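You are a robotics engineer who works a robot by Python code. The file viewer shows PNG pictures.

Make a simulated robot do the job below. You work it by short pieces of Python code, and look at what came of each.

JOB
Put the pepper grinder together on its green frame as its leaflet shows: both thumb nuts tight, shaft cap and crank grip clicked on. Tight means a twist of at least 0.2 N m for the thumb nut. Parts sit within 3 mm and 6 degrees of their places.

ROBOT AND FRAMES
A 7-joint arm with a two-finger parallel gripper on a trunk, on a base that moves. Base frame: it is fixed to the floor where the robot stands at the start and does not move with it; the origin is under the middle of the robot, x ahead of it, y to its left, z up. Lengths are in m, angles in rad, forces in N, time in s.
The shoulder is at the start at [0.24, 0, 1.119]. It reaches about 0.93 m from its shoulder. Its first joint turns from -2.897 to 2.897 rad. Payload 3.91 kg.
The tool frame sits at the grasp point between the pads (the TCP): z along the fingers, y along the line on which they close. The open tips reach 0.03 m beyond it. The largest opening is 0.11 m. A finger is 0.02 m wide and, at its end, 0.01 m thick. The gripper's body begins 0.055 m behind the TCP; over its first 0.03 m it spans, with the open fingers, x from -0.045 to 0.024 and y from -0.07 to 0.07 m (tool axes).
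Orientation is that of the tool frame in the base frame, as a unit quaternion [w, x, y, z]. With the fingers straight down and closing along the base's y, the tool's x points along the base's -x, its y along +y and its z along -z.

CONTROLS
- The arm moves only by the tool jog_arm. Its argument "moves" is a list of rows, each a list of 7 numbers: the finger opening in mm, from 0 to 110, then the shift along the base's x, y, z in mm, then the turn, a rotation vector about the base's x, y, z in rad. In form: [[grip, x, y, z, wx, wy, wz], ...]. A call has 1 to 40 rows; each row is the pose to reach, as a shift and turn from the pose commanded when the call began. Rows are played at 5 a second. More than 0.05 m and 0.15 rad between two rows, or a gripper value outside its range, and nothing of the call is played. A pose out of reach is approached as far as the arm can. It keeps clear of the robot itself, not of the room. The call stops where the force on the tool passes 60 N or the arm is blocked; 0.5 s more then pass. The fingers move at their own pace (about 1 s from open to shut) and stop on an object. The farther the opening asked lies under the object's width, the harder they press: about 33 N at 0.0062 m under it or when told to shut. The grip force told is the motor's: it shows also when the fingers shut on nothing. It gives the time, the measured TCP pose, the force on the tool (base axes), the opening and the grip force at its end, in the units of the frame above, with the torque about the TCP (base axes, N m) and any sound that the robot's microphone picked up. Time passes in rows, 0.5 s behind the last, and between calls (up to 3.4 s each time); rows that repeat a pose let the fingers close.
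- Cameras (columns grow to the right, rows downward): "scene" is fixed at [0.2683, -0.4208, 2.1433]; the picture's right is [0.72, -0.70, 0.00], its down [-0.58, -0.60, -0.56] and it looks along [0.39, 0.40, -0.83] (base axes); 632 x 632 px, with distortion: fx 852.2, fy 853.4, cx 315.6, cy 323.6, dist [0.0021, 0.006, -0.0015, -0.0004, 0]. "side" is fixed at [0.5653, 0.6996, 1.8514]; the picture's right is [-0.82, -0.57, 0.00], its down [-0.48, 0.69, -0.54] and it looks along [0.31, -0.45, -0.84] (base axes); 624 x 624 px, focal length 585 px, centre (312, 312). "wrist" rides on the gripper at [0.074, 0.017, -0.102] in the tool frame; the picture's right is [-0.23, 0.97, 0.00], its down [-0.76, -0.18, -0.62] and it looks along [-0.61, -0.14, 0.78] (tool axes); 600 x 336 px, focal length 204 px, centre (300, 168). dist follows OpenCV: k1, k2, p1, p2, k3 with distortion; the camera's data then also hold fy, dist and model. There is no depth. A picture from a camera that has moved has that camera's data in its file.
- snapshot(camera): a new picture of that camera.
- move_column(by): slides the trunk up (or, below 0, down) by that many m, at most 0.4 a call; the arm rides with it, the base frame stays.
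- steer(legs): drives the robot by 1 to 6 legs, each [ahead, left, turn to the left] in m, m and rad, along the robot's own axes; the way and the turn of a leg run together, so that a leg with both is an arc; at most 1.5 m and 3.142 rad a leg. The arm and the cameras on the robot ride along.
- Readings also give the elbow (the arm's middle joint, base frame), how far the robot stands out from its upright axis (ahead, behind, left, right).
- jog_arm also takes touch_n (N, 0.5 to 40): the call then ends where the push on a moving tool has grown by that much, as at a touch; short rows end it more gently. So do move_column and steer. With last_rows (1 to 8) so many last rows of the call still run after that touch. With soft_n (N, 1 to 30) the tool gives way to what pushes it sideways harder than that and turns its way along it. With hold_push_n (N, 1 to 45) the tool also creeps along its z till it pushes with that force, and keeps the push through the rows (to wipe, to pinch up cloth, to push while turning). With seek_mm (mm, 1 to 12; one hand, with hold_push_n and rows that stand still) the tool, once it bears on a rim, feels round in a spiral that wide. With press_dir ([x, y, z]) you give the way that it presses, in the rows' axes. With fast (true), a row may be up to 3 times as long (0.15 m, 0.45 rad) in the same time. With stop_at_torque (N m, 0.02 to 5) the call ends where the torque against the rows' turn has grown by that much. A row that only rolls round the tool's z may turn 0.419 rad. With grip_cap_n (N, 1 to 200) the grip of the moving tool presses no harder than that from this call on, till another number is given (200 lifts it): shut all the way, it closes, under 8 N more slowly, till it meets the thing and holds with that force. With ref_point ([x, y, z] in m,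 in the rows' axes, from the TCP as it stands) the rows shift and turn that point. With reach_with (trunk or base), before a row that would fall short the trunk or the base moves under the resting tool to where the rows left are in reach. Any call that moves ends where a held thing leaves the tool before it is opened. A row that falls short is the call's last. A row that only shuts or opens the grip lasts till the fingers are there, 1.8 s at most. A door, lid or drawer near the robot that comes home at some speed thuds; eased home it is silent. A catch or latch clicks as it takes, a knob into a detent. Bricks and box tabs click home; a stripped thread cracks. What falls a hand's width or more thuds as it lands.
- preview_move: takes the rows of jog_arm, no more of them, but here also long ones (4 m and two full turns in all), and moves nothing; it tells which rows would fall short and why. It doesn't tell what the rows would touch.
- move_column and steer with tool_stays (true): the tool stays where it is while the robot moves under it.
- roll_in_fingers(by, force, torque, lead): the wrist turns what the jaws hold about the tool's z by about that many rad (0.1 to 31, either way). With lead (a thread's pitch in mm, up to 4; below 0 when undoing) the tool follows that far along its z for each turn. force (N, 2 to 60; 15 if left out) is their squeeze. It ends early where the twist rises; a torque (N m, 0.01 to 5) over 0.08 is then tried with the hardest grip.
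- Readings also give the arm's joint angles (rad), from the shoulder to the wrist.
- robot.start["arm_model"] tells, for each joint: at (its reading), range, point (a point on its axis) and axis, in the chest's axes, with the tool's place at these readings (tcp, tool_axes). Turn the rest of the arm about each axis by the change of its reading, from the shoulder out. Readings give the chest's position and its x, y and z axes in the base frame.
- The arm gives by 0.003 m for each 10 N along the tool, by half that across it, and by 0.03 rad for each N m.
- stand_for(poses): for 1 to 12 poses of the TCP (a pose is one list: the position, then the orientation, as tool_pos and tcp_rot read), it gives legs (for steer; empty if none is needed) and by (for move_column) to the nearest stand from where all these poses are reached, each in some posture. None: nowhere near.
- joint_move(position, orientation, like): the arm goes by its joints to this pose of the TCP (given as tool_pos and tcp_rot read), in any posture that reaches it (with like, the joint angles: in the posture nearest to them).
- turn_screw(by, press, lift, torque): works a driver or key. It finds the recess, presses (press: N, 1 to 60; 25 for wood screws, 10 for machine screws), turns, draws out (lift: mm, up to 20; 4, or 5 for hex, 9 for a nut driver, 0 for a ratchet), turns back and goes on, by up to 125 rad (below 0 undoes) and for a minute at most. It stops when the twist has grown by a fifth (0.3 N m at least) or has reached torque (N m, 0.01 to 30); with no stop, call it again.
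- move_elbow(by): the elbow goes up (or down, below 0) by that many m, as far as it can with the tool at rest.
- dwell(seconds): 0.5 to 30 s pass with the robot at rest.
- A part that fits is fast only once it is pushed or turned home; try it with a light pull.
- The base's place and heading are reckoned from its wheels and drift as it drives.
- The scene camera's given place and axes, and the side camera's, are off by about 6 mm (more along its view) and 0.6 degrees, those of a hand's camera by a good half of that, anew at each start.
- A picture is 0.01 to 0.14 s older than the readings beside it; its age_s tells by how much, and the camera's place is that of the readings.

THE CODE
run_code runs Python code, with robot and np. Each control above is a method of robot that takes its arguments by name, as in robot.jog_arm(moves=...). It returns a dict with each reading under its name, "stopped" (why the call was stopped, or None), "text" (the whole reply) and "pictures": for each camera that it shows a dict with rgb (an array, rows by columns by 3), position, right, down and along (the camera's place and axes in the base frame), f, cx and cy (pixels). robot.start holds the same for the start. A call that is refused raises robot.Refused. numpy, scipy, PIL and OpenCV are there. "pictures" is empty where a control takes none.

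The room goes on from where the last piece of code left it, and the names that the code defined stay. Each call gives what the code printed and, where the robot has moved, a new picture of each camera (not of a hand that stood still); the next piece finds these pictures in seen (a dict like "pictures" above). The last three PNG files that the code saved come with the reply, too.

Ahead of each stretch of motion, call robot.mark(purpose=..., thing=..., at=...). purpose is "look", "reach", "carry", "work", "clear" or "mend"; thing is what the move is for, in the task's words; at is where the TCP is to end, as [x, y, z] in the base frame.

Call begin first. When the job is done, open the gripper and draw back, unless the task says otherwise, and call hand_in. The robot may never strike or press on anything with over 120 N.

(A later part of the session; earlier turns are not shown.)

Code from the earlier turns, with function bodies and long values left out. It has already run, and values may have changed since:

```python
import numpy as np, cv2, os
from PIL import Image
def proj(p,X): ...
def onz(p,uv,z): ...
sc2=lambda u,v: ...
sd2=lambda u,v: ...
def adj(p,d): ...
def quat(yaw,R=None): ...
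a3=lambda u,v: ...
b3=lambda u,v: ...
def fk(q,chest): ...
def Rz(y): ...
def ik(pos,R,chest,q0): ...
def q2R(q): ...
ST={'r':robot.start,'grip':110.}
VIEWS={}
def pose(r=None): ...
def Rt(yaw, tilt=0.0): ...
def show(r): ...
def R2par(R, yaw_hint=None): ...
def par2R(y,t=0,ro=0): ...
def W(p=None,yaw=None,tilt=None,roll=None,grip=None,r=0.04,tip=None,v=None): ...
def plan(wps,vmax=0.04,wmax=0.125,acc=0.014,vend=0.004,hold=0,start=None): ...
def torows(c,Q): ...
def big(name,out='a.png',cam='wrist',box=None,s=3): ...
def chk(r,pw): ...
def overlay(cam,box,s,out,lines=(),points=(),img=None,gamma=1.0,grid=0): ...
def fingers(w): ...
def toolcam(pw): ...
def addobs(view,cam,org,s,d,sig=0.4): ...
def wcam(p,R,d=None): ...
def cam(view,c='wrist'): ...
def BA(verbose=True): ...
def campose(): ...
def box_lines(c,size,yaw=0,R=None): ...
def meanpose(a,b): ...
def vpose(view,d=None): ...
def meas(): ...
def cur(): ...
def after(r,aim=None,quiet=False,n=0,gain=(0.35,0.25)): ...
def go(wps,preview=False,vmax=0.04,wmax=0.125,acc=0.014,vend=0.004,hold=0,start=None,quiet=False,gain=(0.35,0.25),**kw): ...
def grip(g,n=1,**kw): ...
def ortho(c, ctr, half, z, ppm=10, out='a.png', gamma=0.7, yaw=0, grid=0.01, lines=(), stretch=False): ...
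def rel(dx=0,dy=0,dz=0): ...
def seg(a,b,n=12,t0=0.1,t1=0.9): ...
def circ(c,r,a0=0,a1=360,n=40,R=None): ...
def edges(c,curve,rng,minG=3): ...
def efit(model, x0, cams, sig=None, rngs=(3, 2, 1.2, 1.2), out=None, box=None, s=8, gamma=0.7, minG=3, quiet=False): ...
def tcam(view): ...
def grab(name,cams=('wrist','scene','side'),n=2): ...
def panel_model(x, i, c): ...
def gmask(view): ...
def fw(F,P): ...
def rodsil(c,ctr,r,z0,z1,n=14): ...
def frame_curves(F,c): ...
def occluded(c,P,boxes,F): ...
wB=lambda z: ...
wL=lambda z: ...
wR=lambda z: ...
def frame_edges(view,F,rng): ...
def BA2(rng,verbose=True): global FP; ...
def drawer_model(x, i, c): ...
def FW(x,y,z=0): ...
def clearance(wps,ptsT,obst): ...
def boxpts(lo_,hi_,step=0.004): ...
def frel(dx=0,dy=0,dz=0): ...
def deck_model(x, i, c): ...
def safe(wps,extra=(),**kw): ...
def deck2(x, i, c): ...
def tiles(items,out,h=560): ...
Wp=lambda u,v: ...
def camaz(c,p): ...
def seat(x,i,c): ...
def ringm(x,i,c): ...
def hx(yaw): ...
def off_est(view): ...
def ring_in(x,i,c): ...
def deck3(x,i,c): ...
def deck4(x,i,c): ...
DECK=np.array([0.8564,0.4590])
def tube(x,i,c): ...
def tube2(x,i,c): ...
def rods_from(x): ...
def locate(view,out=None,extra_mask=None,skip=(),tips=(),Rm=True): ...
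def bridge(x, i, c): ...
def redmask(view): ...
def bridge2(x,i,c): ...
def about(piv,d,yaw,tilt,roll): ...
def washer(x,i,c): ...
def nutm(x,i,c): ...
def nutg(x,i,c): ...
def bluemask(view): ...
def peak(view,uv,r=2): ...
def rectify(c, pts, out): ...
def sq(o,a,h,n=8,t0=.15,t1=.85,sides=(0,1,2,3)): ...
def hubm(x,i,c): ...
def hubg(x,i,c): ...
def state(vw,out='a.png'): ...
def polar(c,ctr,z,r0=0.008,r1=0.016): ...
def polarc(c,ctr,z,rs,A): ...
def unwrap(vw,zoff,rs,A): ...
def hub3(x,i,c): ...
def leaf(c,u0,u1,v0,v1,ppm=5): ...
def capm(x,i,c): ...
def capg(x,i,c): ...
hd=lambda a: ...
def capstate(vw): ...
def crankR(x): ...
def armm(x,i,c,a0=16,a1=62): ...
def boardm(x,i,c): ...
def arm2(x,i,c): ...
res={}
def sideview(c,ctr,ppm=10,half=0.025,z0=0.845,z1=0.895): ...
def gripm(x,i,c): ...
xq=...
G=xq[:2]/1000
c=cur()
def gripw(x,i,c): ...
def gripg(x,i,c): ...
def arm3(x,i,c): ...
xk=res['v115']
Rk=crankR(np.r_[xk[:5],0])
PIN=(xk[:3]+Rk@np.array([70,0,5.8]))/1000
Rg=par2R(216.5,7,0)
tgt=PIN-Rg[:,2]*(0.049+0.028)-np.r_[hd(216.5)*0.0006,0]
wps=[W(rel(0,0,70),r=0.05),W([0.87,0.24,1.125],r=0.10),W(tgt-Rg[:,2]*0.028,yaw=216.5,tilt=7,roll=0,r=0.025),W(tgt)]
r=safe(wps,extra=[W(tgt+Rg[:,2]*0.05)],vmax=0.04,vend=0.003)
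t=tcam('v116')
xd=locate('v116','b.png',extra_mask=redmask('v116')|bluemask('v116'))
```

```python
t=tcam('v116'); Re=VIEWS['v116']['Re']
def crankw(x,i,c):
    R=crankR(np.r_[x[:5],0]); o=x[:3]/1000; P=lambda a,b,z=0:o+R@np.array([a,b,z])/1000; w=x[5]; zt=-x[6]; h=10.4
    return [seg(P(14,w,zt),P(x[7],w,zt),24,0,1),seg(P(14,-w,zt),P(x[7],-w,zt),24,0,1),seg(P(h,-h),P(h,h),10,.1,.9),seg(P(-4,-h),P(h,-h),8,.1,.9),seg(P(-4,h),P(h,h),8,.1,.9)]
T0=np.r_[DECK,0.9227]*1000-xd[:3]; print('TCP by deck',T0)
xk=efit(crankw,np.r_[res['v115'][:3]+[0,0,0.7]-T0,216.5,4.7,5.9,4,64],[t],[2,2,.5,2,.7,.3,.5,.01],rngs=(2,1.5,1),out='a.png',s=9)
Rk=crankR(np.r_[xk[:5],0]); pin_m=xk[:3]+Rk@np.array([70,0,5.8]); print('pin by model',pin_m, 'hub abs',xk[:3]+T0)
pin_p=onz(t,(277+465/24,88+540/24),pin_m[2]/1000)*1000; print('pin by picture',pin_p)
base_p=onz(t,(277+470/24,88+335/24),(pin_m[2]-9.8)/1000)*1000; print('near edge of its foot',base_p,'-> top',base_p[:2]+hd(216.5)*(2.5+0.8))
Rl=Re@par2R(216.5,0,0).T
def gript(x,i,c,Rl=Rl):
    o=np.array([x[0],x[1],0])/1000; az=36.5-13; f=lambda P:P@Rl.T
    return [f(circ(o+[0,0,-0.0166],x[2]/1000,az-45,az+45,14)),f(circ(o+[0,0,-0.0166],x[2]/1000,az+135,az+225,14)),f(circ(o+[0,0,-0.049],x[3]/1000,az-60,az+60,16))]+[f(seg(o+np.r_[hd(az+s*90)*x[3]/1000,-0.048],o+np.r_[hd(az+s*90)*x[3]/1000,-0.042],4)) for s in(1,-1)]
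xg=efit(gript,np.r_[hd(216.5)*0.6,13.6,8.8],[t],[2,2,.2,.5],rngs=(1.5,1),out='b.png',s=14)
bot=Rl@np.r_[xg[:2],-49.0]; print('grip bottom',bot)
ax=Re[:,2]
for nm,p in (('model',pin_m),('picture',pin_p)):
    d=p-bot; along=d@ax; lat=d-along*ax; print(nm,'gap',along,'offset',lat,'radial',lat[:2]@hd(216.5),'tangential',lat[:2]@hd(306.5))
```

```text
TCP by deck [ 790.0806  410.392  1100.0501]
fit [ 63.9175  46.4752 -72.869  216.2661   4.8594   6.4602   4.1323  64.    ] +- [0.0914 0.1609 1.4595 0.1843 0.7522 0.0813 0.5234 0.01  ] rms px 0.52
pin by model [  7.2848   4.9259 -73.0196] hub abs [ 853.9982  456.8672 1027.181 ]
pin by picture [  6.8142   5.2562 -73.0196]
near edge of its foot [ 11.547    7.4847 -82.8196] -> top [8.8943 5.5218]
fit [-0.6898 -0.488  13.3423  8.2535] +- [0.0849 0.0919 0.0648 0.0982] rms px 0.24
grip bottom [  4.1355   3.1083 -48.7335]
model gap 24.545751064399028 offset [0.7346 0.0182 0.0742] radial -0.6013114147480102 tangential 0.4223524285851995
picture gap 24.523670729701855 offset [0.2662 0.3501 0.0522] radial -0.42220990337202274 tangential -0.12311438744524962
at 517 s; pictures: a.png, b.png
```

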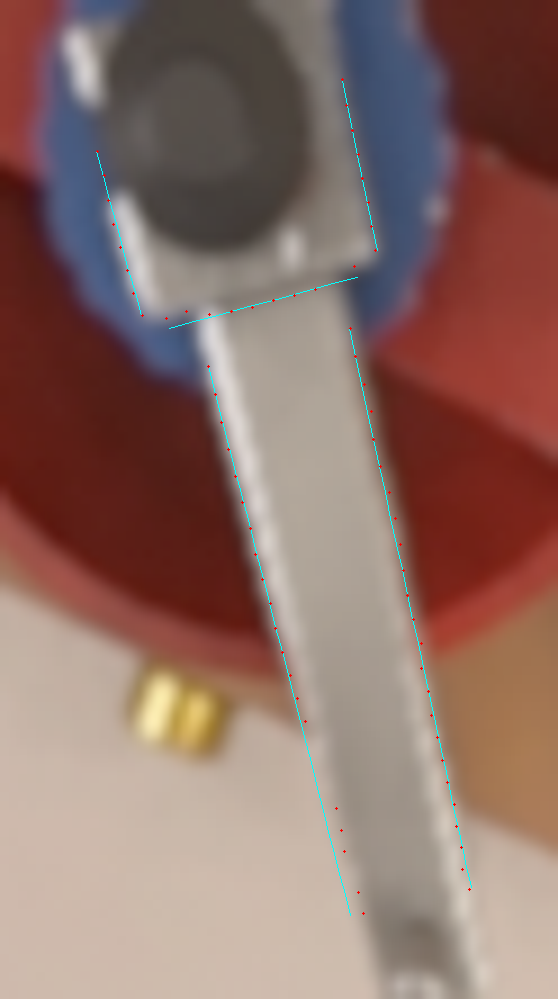

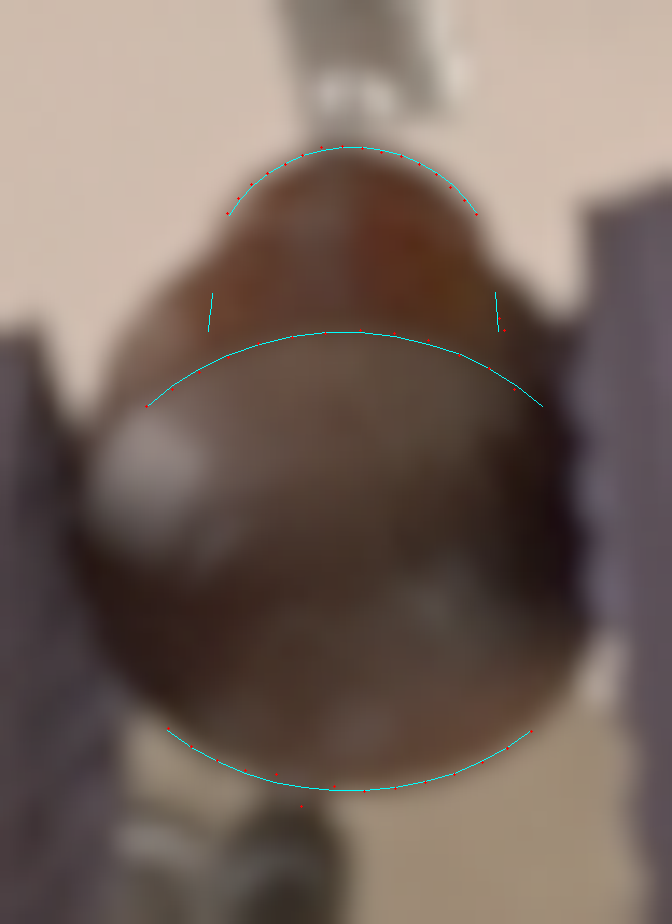

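```python
def crankwire(x,a=70.0,hp=7.5,L=78,zt=-4.0,w=6.0):
    R=crankR(np.r_[x[:5],0]); o=np.array(x[:3])/1000; P=lambda a,b,z=0:o+R@np.array([a,b,z])/1000; h=10.4
    return [np.array([P(h,w,zt),P(L,w,zt),P(L,-w,zt),P(h,-w,zt)]),np.array([P(h,h),P(-h,h),P(-h,-h),P(h,-h),P(h,h)]),circ(P(a,0,zt),0.0025,R=R,n=20),circ(P(a,0,hp),0.0025,R=R,n=20)]
xb_=[929.5,-149.7,861.2,94.2,0]
ims=[]
for c,hh in ((cam('v93','scene'),12),(cam('v93','side'),12),(cam('v63'),22),(cam('v64'),22),(cam('v57'),22),(cam('v97'),22),(cam('v69'),22),(cam('v72'),22)):
    uv=proj(c,crankwire(xb_)[2]).mean(0); ims.append(overlay(c,(int(uv[0]-hh),int(uv[1]-hh),int(uv[0]+hh),int(uv[1]+hh)),int(200/hh),None,lines=crankwire(xb_),gamma=0.8))
O=Image.new('RGB',(1600,800))
for k,I in enumerate(ims): O.paste(I,((k%4)*400,(k//4)*400))
O.save('a.png')
xn_=np.r_[854.3,457.2,1023.9,216.3,4.7]
xt=np.r_[xn_[:3]-T0,xn_[3:]]
ims=[overlay(t,(277,88,317,128),16,None,lines=crankwire(xt),gamma=0.8),overlay(t,(255,0,305,50),13,None,lines=crankwire(xt),gamma=0.8),overlay(cam('v115','side'),(232,392,302,422),20,None,lines=crankwire(xn_),gamma=0.8),overlay(cam('v115','scene'),(195,170,230,222),12,None,lines=crankwire(xn_),gamma=0.8)]
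O=Image.new('RGB',(1720,1250)); O.paste(ims[0],(0,0)); O.paste(ims[1],(645,0)); O.paste(ims[3],(1300,0)); O.paste(ims[2],(0,650)); O.save('b.png')
```

```text
at 517 s; pictures: a.png, b.png
```

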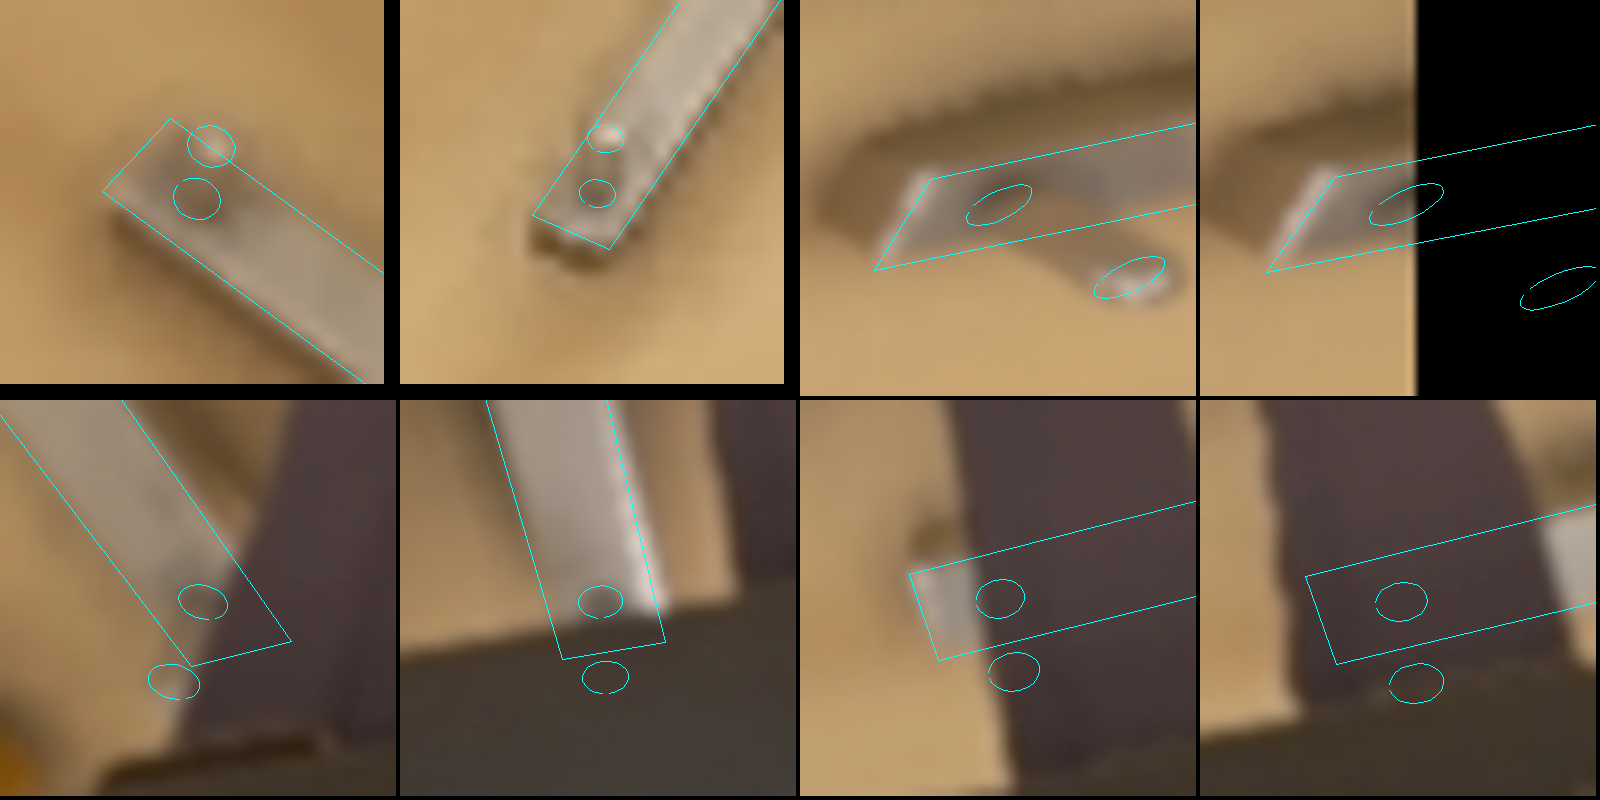

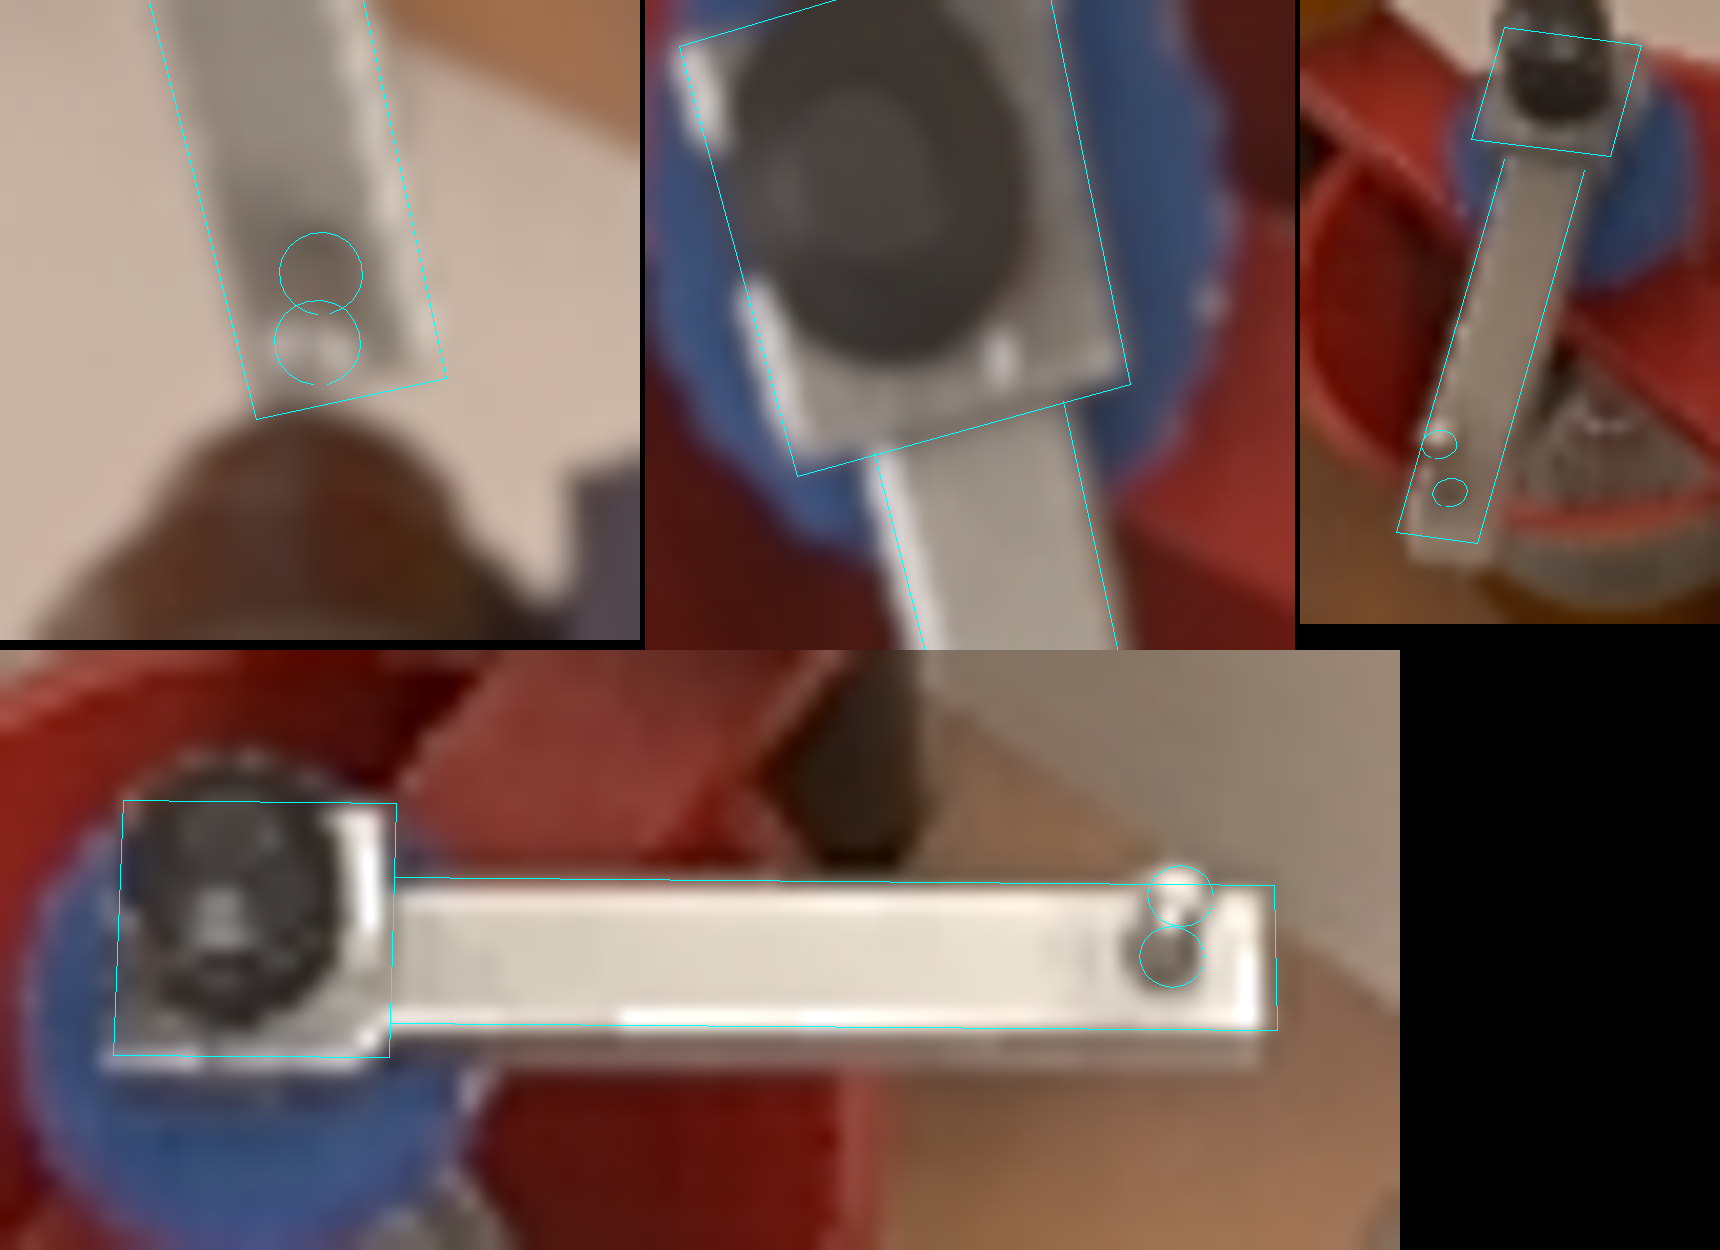

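```python
Rk=crankR(np.r_[xt[:5],0]); pin=xt[:3]+Rk@np.array([69.6,0,8.2])-np.r_[hd(306.5)*0.25,0]
DP=pin-xd[:3]; print('pin rel deck',DP)
GB=np.r_[xg[:2]-hd(216.5)*0.2,-49.0]
def gap(pin,Re):
    Rl=Re@par2R(216.5,0,0).T; bot=Rl@GB; ax=Re[:,2]; d=pin-bot; al=d@ax; lat=d-al*ax
    print('gap %.2f'%al,'radial %.2f'%(lat[:2]@hd(216.5)),'tangential %.2f'%(lat[:2]@hd(306.5))); return al,lat,ax
al,lat,ax=gap(pin,Re)
m=lat+ax*(al-2.5)
r=go([W(rel(*(lat+ax*(al-10))),r=0.003),W(rel(*m))],vmax=0.01,vend=0.002,touch_n=3)
v=grab('v117',n=6); t=tcam('v117'); Re=VIEWS['v117']['Re']
xd2=locate('v117',None,extra_mask=redmask('v117')|bluemask('v117'))
al,lat,ax=gap(xd2[:3]+DP,Re)
xt2=np.r_[xt[:3]+xd2[:3]-xd[:3],xt[3:]]
ims=[overlay(t,(270,85,325,140),13,None,lines=crankwire(xt2),gamma=0.8),overlay(t,(250,0,305,55),13,None,lines=crankwire(xt2),gamma=0.8)]
O=Image.new('RGB',(1430,715)); O.paste(ims[0],(0,0)); O.paste(ims[1],(715,0)); O.save('a.png')
overlay(cam('v117','scene'),(185,170,235,225),16,'b.png',gamma=0.7)
```

```text
pin rel deck [-58.6942 -43.0624 103.6695]
gap 25.28 radial -0.95 tangential 0.13
t 518.7 stop None | tcp [0.7939 0.4116 1.0777] tip [0.7969 0.4138 1.0479] yaw -143.56 z [ 0.0994  0.0747 -0.9922] 
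   F [-1.3, -0.4, -0.4] T [0.02, 0.0, -0.02] w 0.0265 gf 32.9 q [-1.876, 1.775, 1.23, 2.122, 1.316, 1.67, -0.934]
    ["joints allow a turn about the tool's z of: [4.014, -1.396]"]
    meas [  0.7939   0.4115   1.0777 216.3608   7.1835   0.0879] err mm [ 1.12 -0.54  0.39] deg [-0.11  0.14  0.06] rd-m [0.  0.1 0. ] 3 rows
fit [  62.683    46.8536 -155.6453   -0.8553] +- [0.0996 0.0691 0.2294 0.068 ] rms px 0.21
gap 3.25 radial 0.34 tangential -0.62
at 519 s; pictures: scene, wrist, side, a.png, b.png
```

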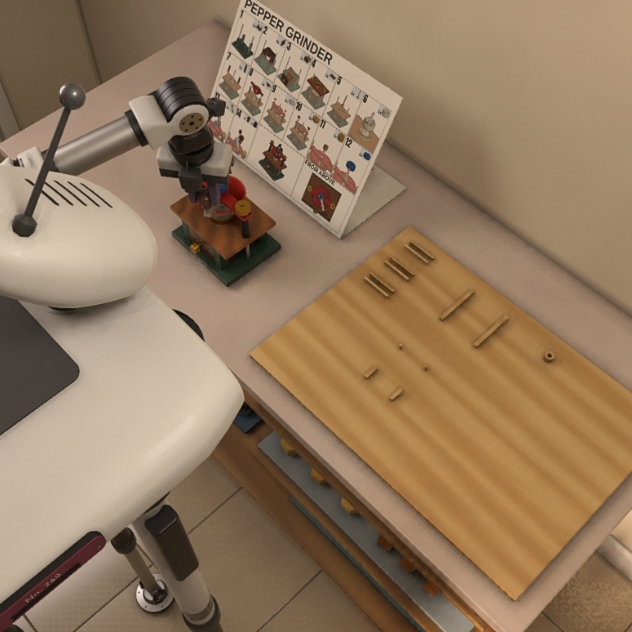

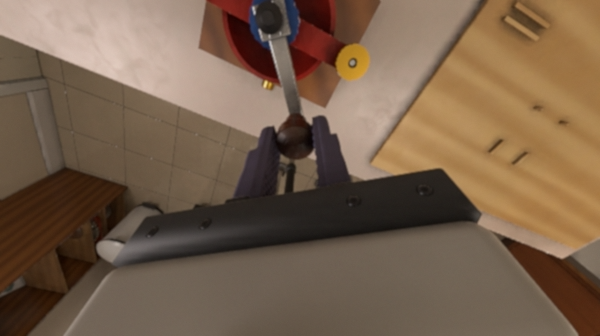

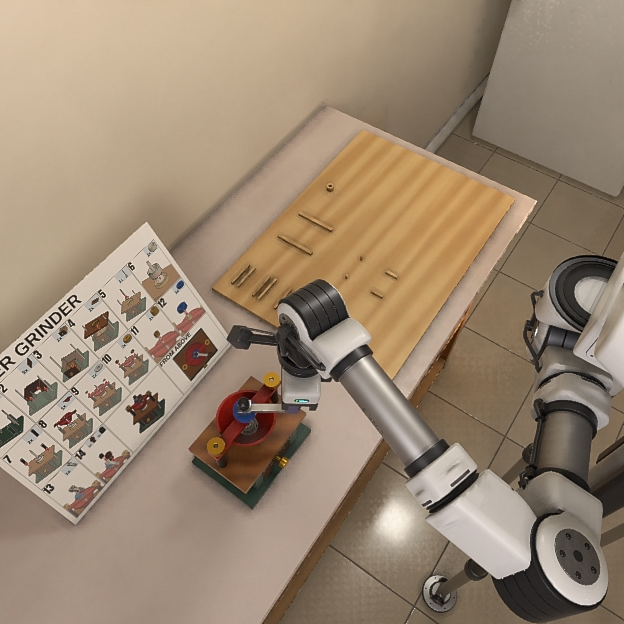

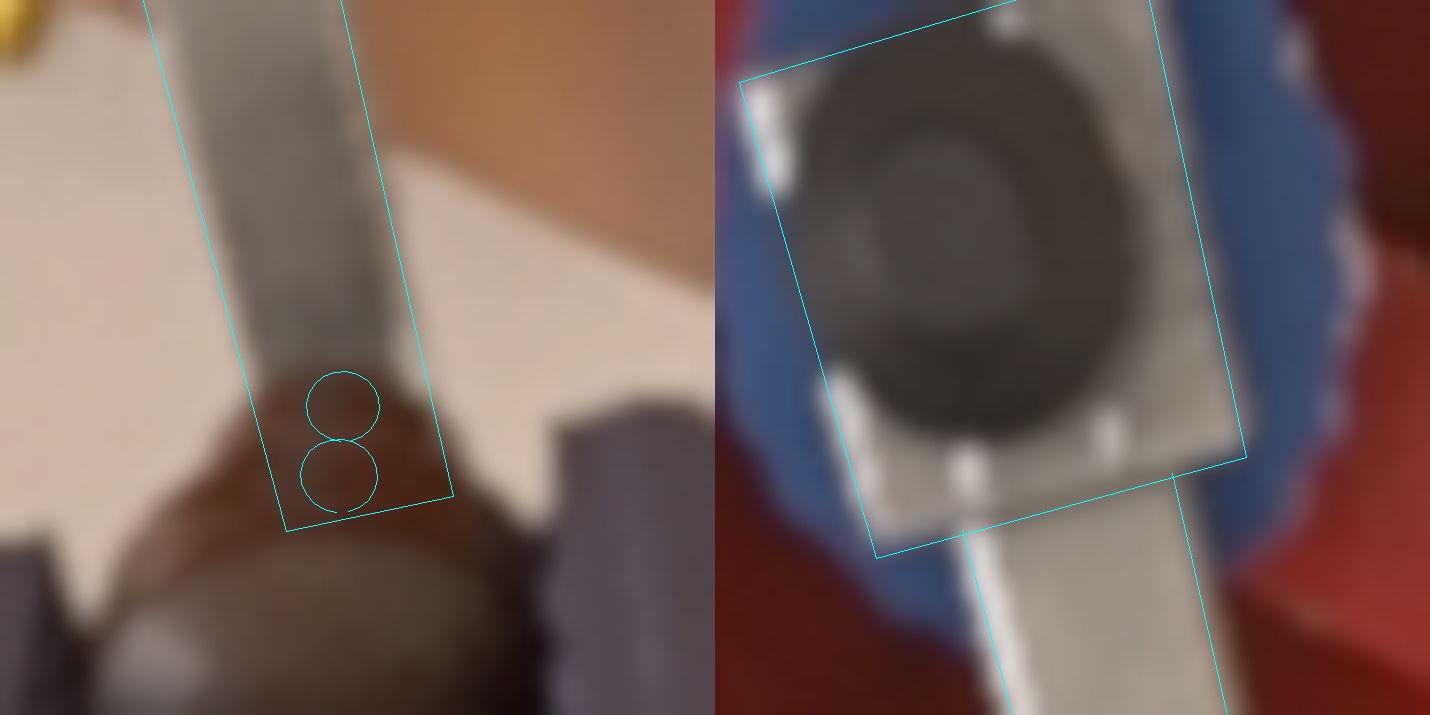

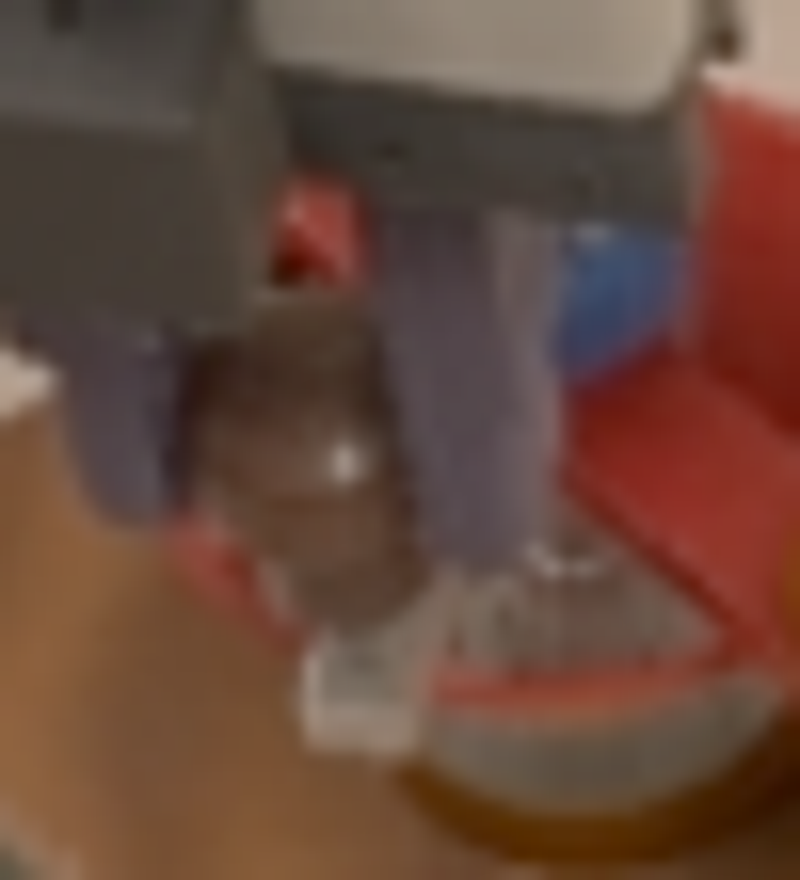

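```python
print(cur()); print(al,lat,ax)
```

```text
[  0.7931   0.4118   1.0774 216.4422   7.0812   0.0425   0.    ]
3.253005449586395 [-0.6447  0.2992 -0.0419] [ 0.0987  0.0738 -0.9924]
at 519 s; pictures: none, as the robot has not moved
```

```python
from PIL import Image
import cv2
v=VIEWS['v117']; print(v.keys())
def crop(c,P,half=50,k=6):
    pass
```

```text
dict_keys(['pose', 'w', 'wrist', 'scene', 'side', 'est', 'Re', 'mp'])
at 519 s; pictures: none, as the robot has not moved
```

```python
def views(vn,P=(0.81,0.425,1.035),h=45,k=8):
    outs=[]
    for c in ('scene','side'):
        q=cam(vn,c); u,v=proj(q,np.array([P]))[0]; u=int(u);v=int(v)
        outs.append(overlay(q,(u-h,v-h,u+h,v+h),k,None))
    I=Image.new('RGB',(outs[0].width*2,outs[0].height)); I.paste(outs[0],(0,0)); I.paste(outs[1],(outs[0].width,0)); I.save('fx.png')
    overlay(cam(vn),(120,40,480,336),4,'wr.png')
views('v117')
```

```text
at 519 s; pictures: fx.png, wr.png
```

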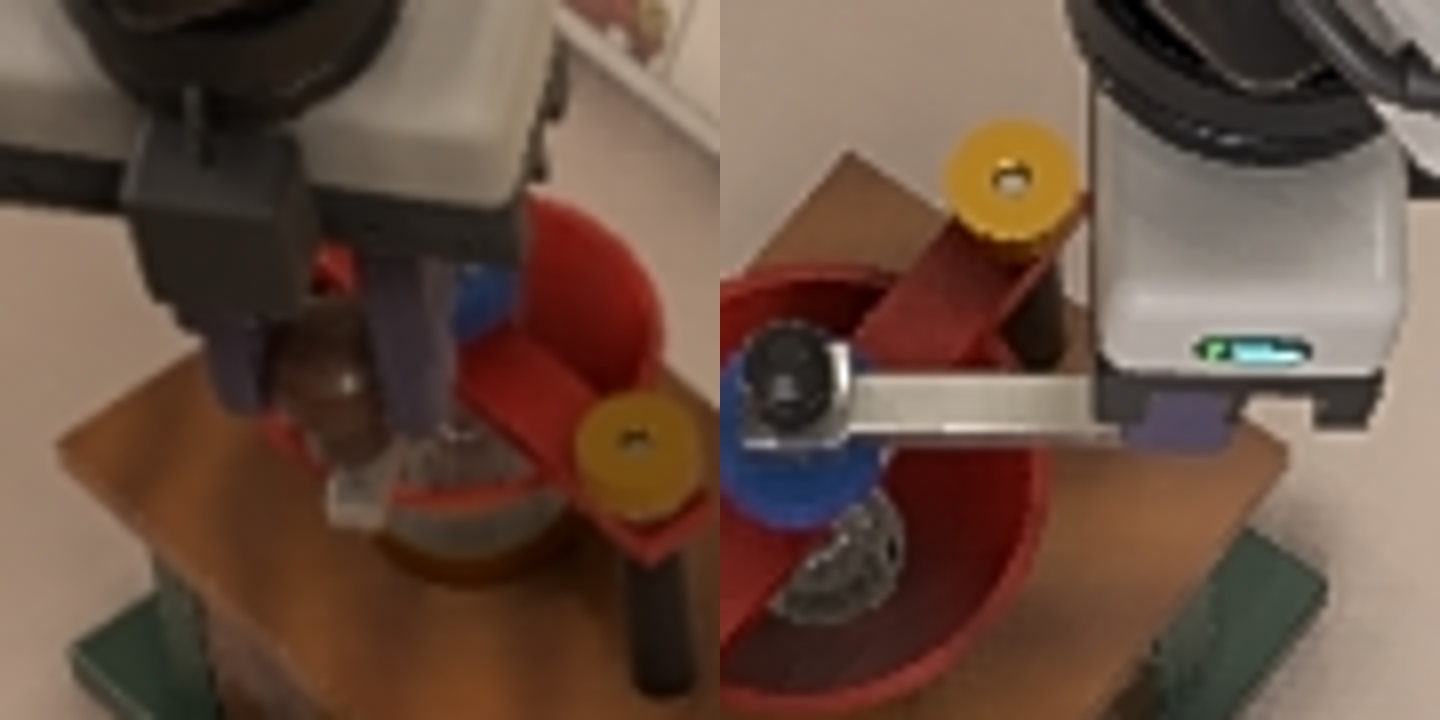

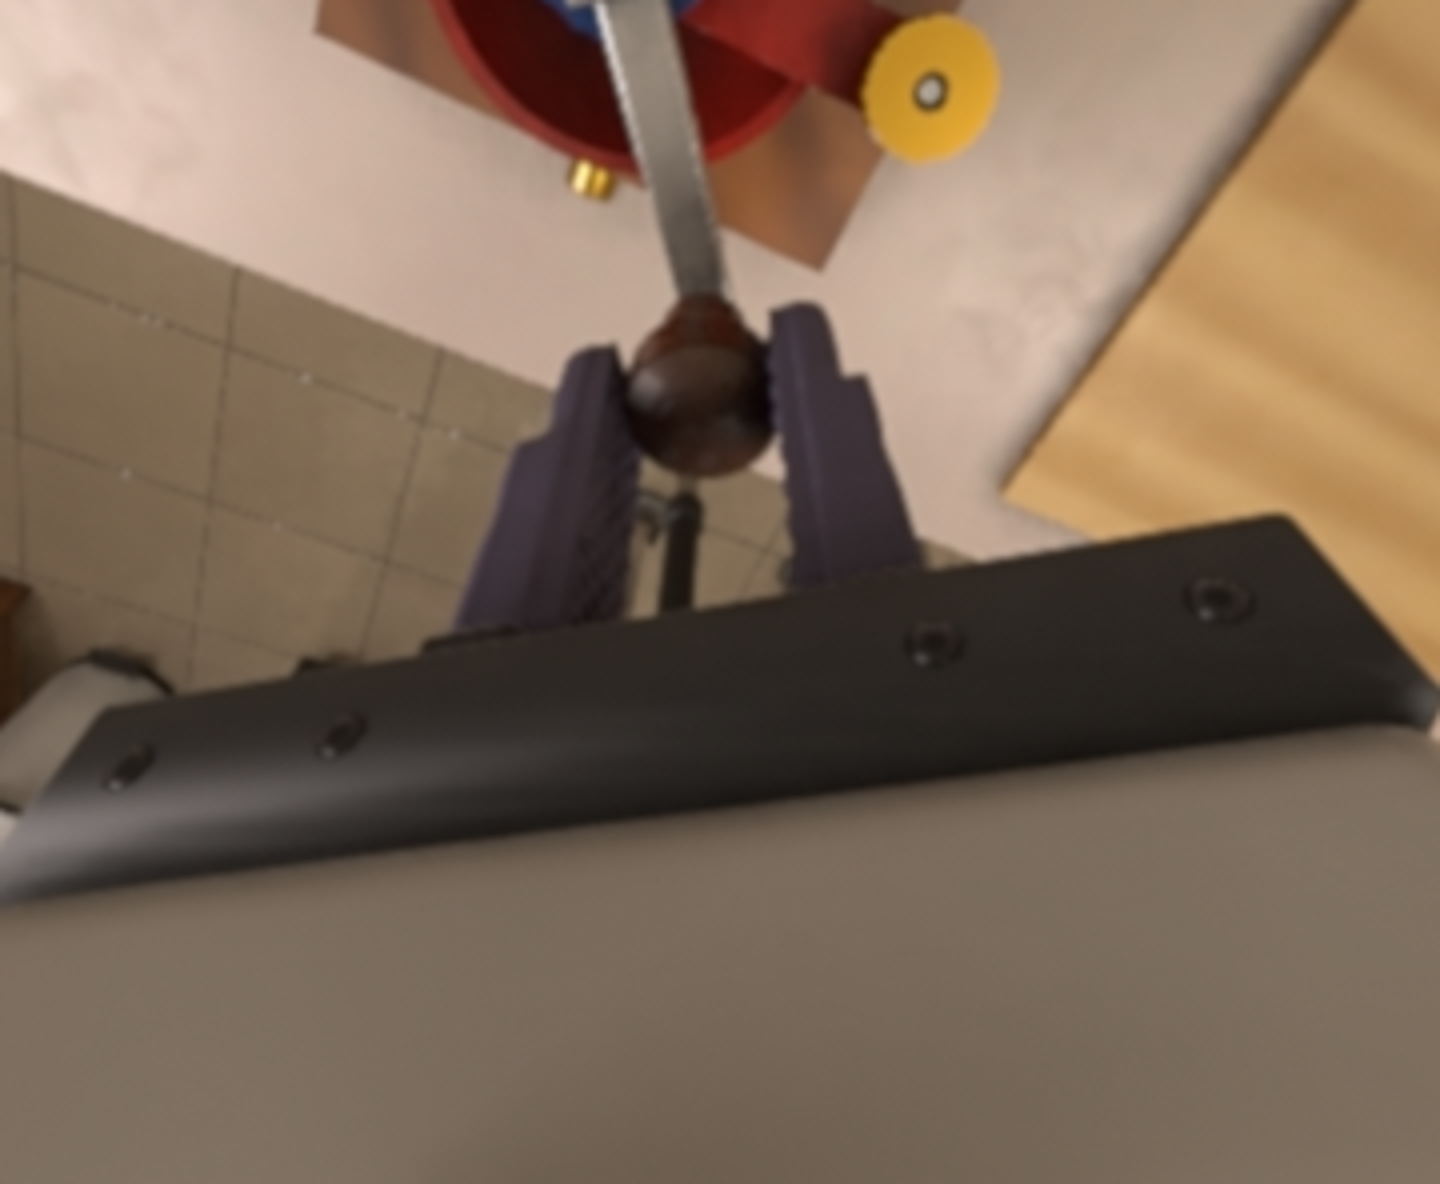

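```python
P0g=cur()[:3].copy()
tgt=P0g+(lat+ax*12.0)/1000
robot.mark(purpose='work',thing='crank grip',at=[float(a) for a in P0g+(lat+ax*20.0)/1000])
r=go([W(P0g+(lat+ax*1.5)/1000,r=0.001),W(tgt)],vmax=0.0015,vend=0.0015,touch_n=4)
print(r['text'])
grab('v118'); views('v118')
print('along',(cur()[:3]-P0g)@ax*1000)
```

```text
t 520.9 stop None | tcp [0.7926 0.4142 1.0656] tip [0.7957 0.4164 1.0358] yaw -143.57 z [ 0.1019  0.0735 -0.9921] 
   F [-0.4, 0.0, -0.9] T [0.0, -0.02, 0.01] w 0.0265 gf 32.8 q [-1.883, 1.759, 1.257, 2.135, 1.342, 1.656, -0.932]
    ["joints allow a turn about the tool's z of: [3.84, -1.745]"]
    meas [  0.793    0.4138   1.0656 216.4067   7.2134  -0.0246] err mm [-0.71  0.76  0.15] deg [-0.04  0.13 -0.07] rd-m [-0.4  0.4 -0. ] 9 rows
time: 520.9
tool_pos: [0.7926, 0.4142, 1.0656]
tcp_rot: [-0.019, 0.948, 0.312, 0.06]
contact_force: [-0.4, 0.0, -0.9]
torque: [0.0, -0.02, 0.01]
width: 0.0265
gripper_force: 32.8
joint angles: [-1.883, 1.759, 1.257, 2.135, 1.342, 1.656, -0.932]
elbow: [0.4245, 0.4742, 1.2012]
joints allow a turn about the tool's z of: [3.84, -1.745]
trunk travel left (down, up): [-0.637, 0.045]
robot x, y, heading: [0.2576, 0.1302, -0.004]
stands out: [0.614, 0.34, 0.414, 0.34]
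chest position: [0.4013, 0.1298, 1.1232]
chest axes: [[1.0, -0.0009, 0.0], [0.0009, 1.0, 0.0], [0.0, 0.0, 1.0]]
along 11.94390715676583
at 521 s; pictures: scene, wrist, side, fx.png, wr.png
```

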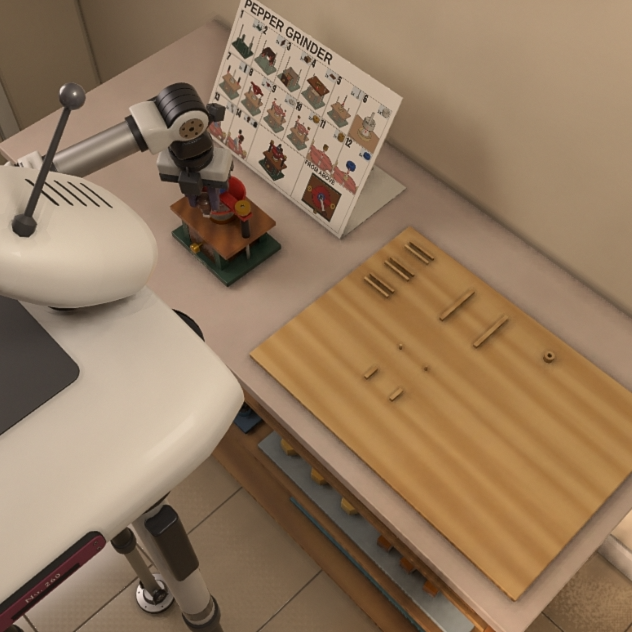

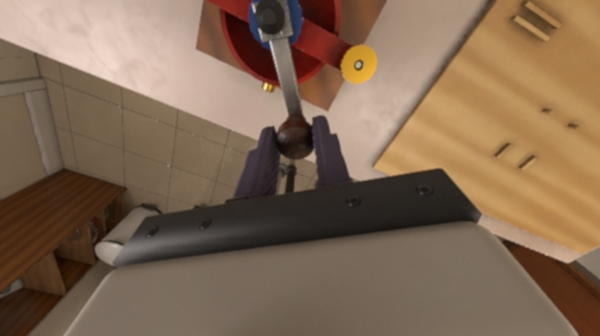

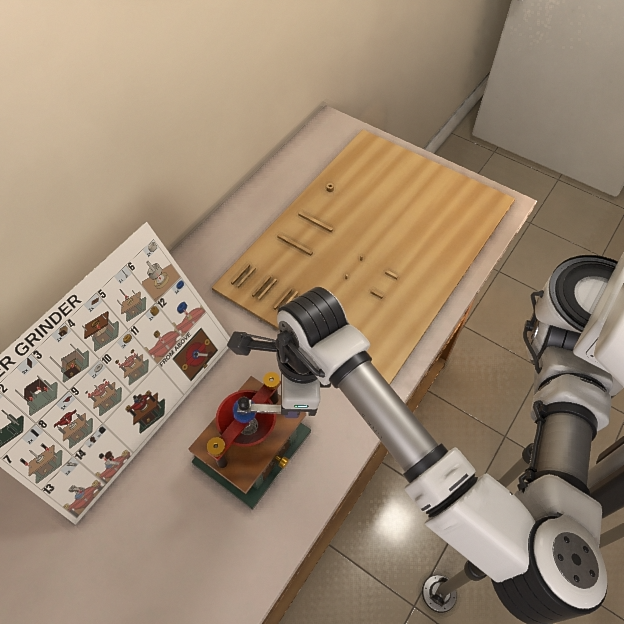

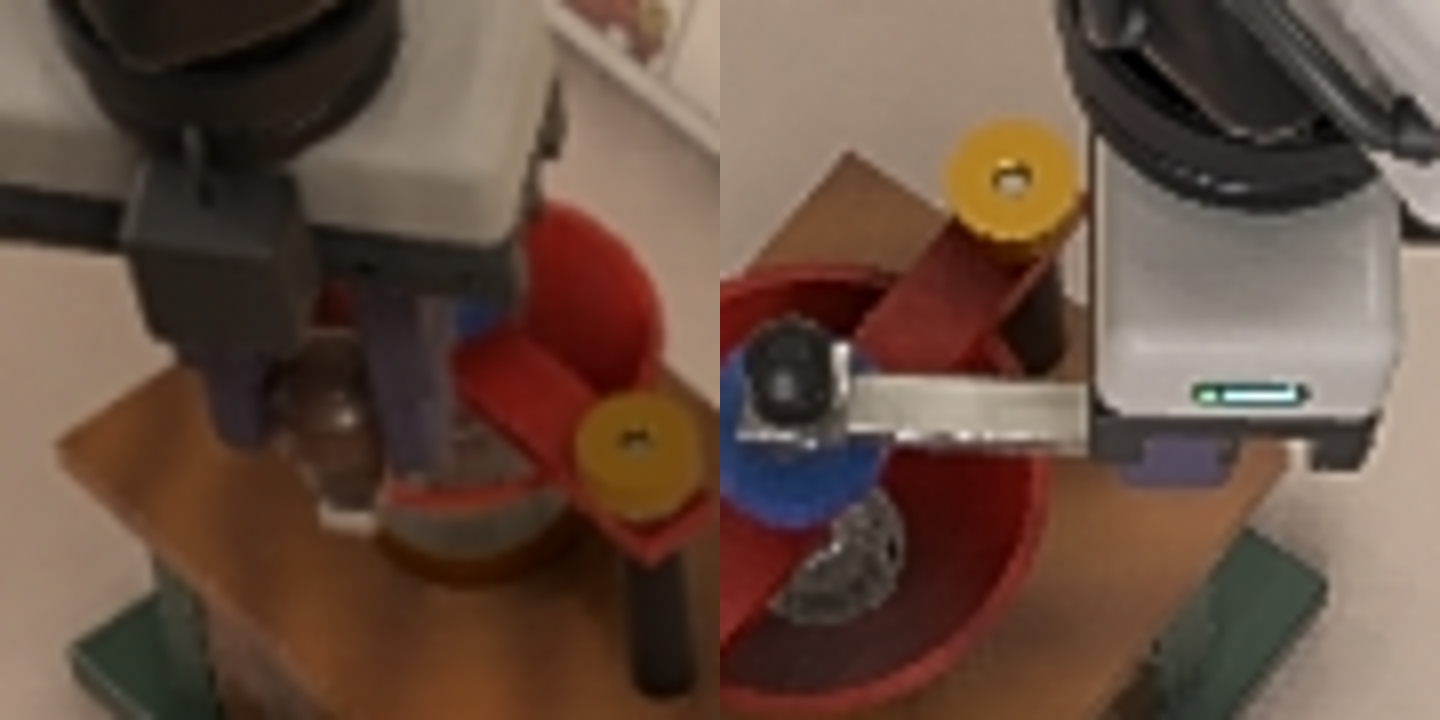

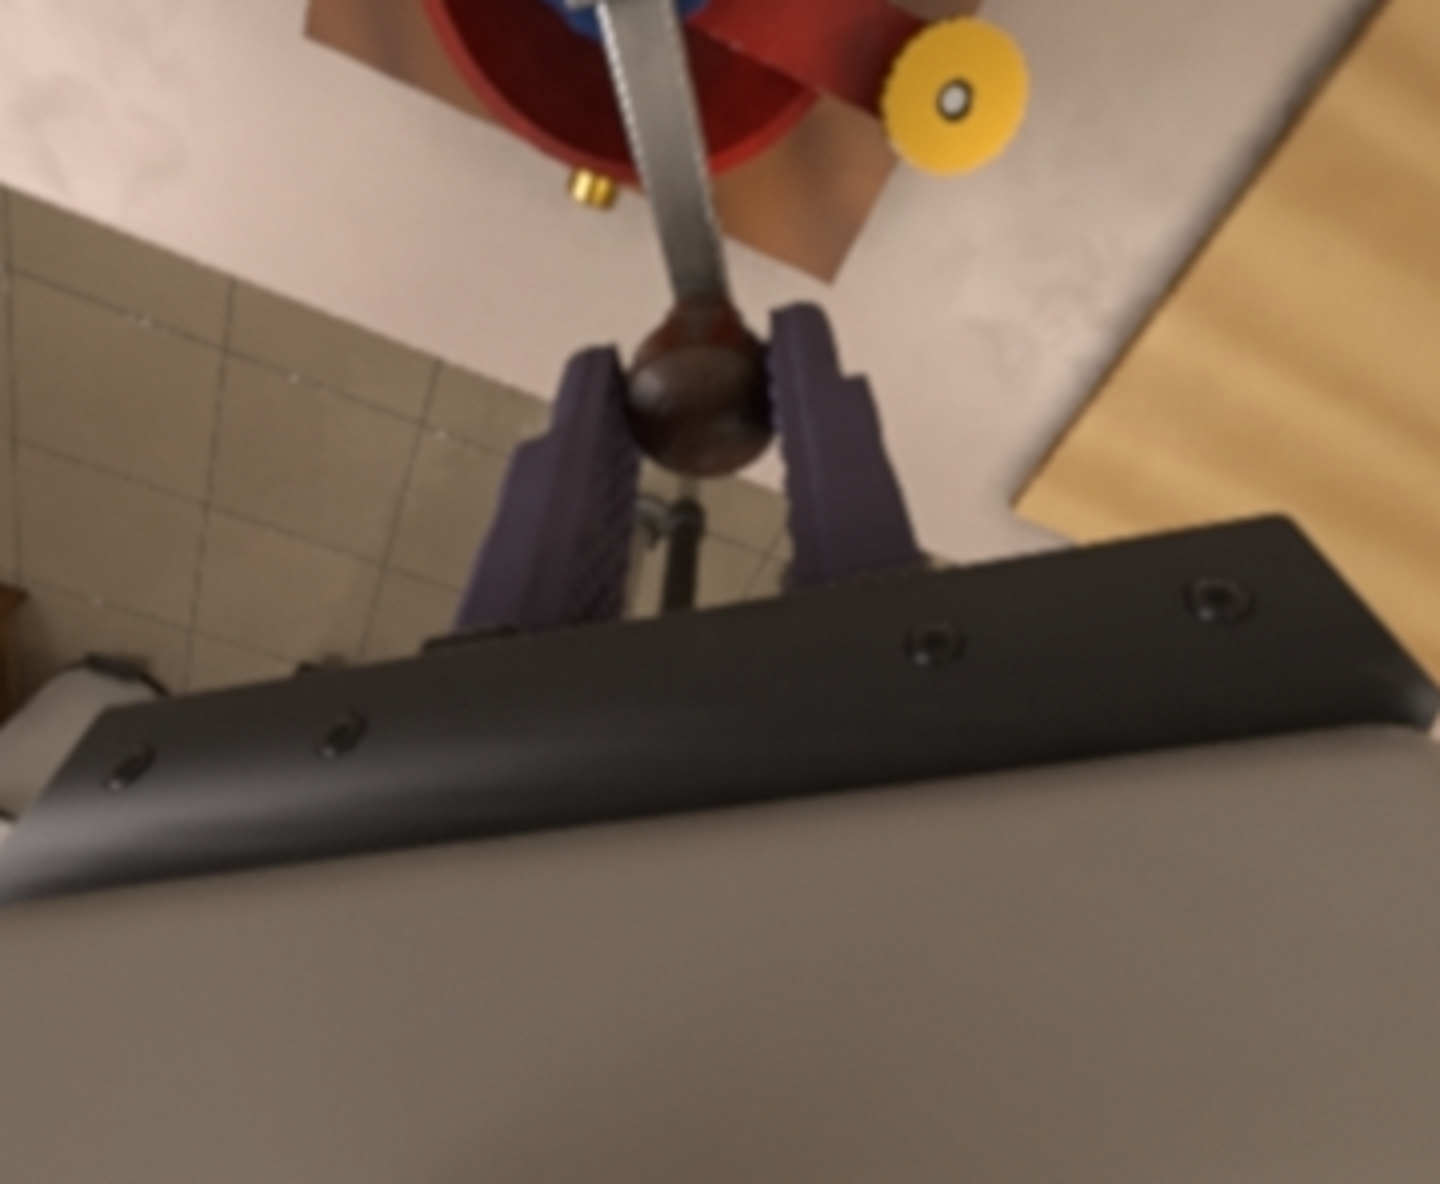

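```python
def arm4(x,i,c):
    R=crankR(np.r_[x[:5],0]); o=x[:3]/1000; P=lambda a,b,z=0:o+R@np.array([a,b,z])/1000; w=5.9; zt=-4.0
    if i==0: return [seg(P(76.3,-w,-10.5),P(76.3,w,-10.5),8,.2,.8),seg(P(70,-w,zt),P(76,-w,zt),4,0,1)]
    return [seg(P(14,w,zt),P(50,w,zt),24,0,1),seg(P(14,-w,zt),P(50,-w,zt),24,0,1)]
grab('v118',n=6)
ims=[]
for vn in ('v117','v118'):
    x=efit(arm4,[854.3,457.2,1023.9,216,5.5],[cam(vn,'scene'),cam(vn,'side')],[.5,.5,.4,5,5],rngs=(2,1.5,1))
    row=[]
    for c,P in (('scene',(0.80,0.415,1.02)),('side',(0.835,0.44,1.02))):
        q=cam(vn,c); u,v=proj(q,np.array([P]))[0].astype(int)
        row.append(overlay(q,(u-22,v-20,u+22,v+20),14,None,crankwire(x),gamma=0.8))
    ims.append(row)
O=Image.new('RGB',(616*2,560*2))
for j,row in enumerate(ims):
    for i,I in enumerate(row): O.paste(I,(616*i,560*j))
O.save('a.png')
xd=locate('v118',None,extra_mask=redmask('v118')|bluemask('v118')); print(xd); print(gap(xd[:3]+DP,VIEWS['v118']['Re']))
```

```text
fit [ 853.2234  457.2565 1023.8524  217.0382    5.6322] +- [0.4813 0.2379 0.4025 0.3415 0.5918] rms px 0.11
fit [ 857.026   459.1025 1023.9287  214.3733    5.5506] +- [0.5422 0.2926 0.4021 0.4078 0.6666] rms px 0.41
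fit [  63.3121   44.5028 -143.3515   -0.9008] +- [0.1038 0.0671 0.2166 0.069 ] rms px 0.21
[  63.3121   44.5028 -143.3515   -0.9008]
gap -9.06 radial -0.26 tangential 1.62
(np.float64(-9.058152292637875), array([ 1.1741, -1.1463,  0.0322]), array([ 0.0994,  0.0739, -0.9923]))
at 521 s; pictures: a.png
```

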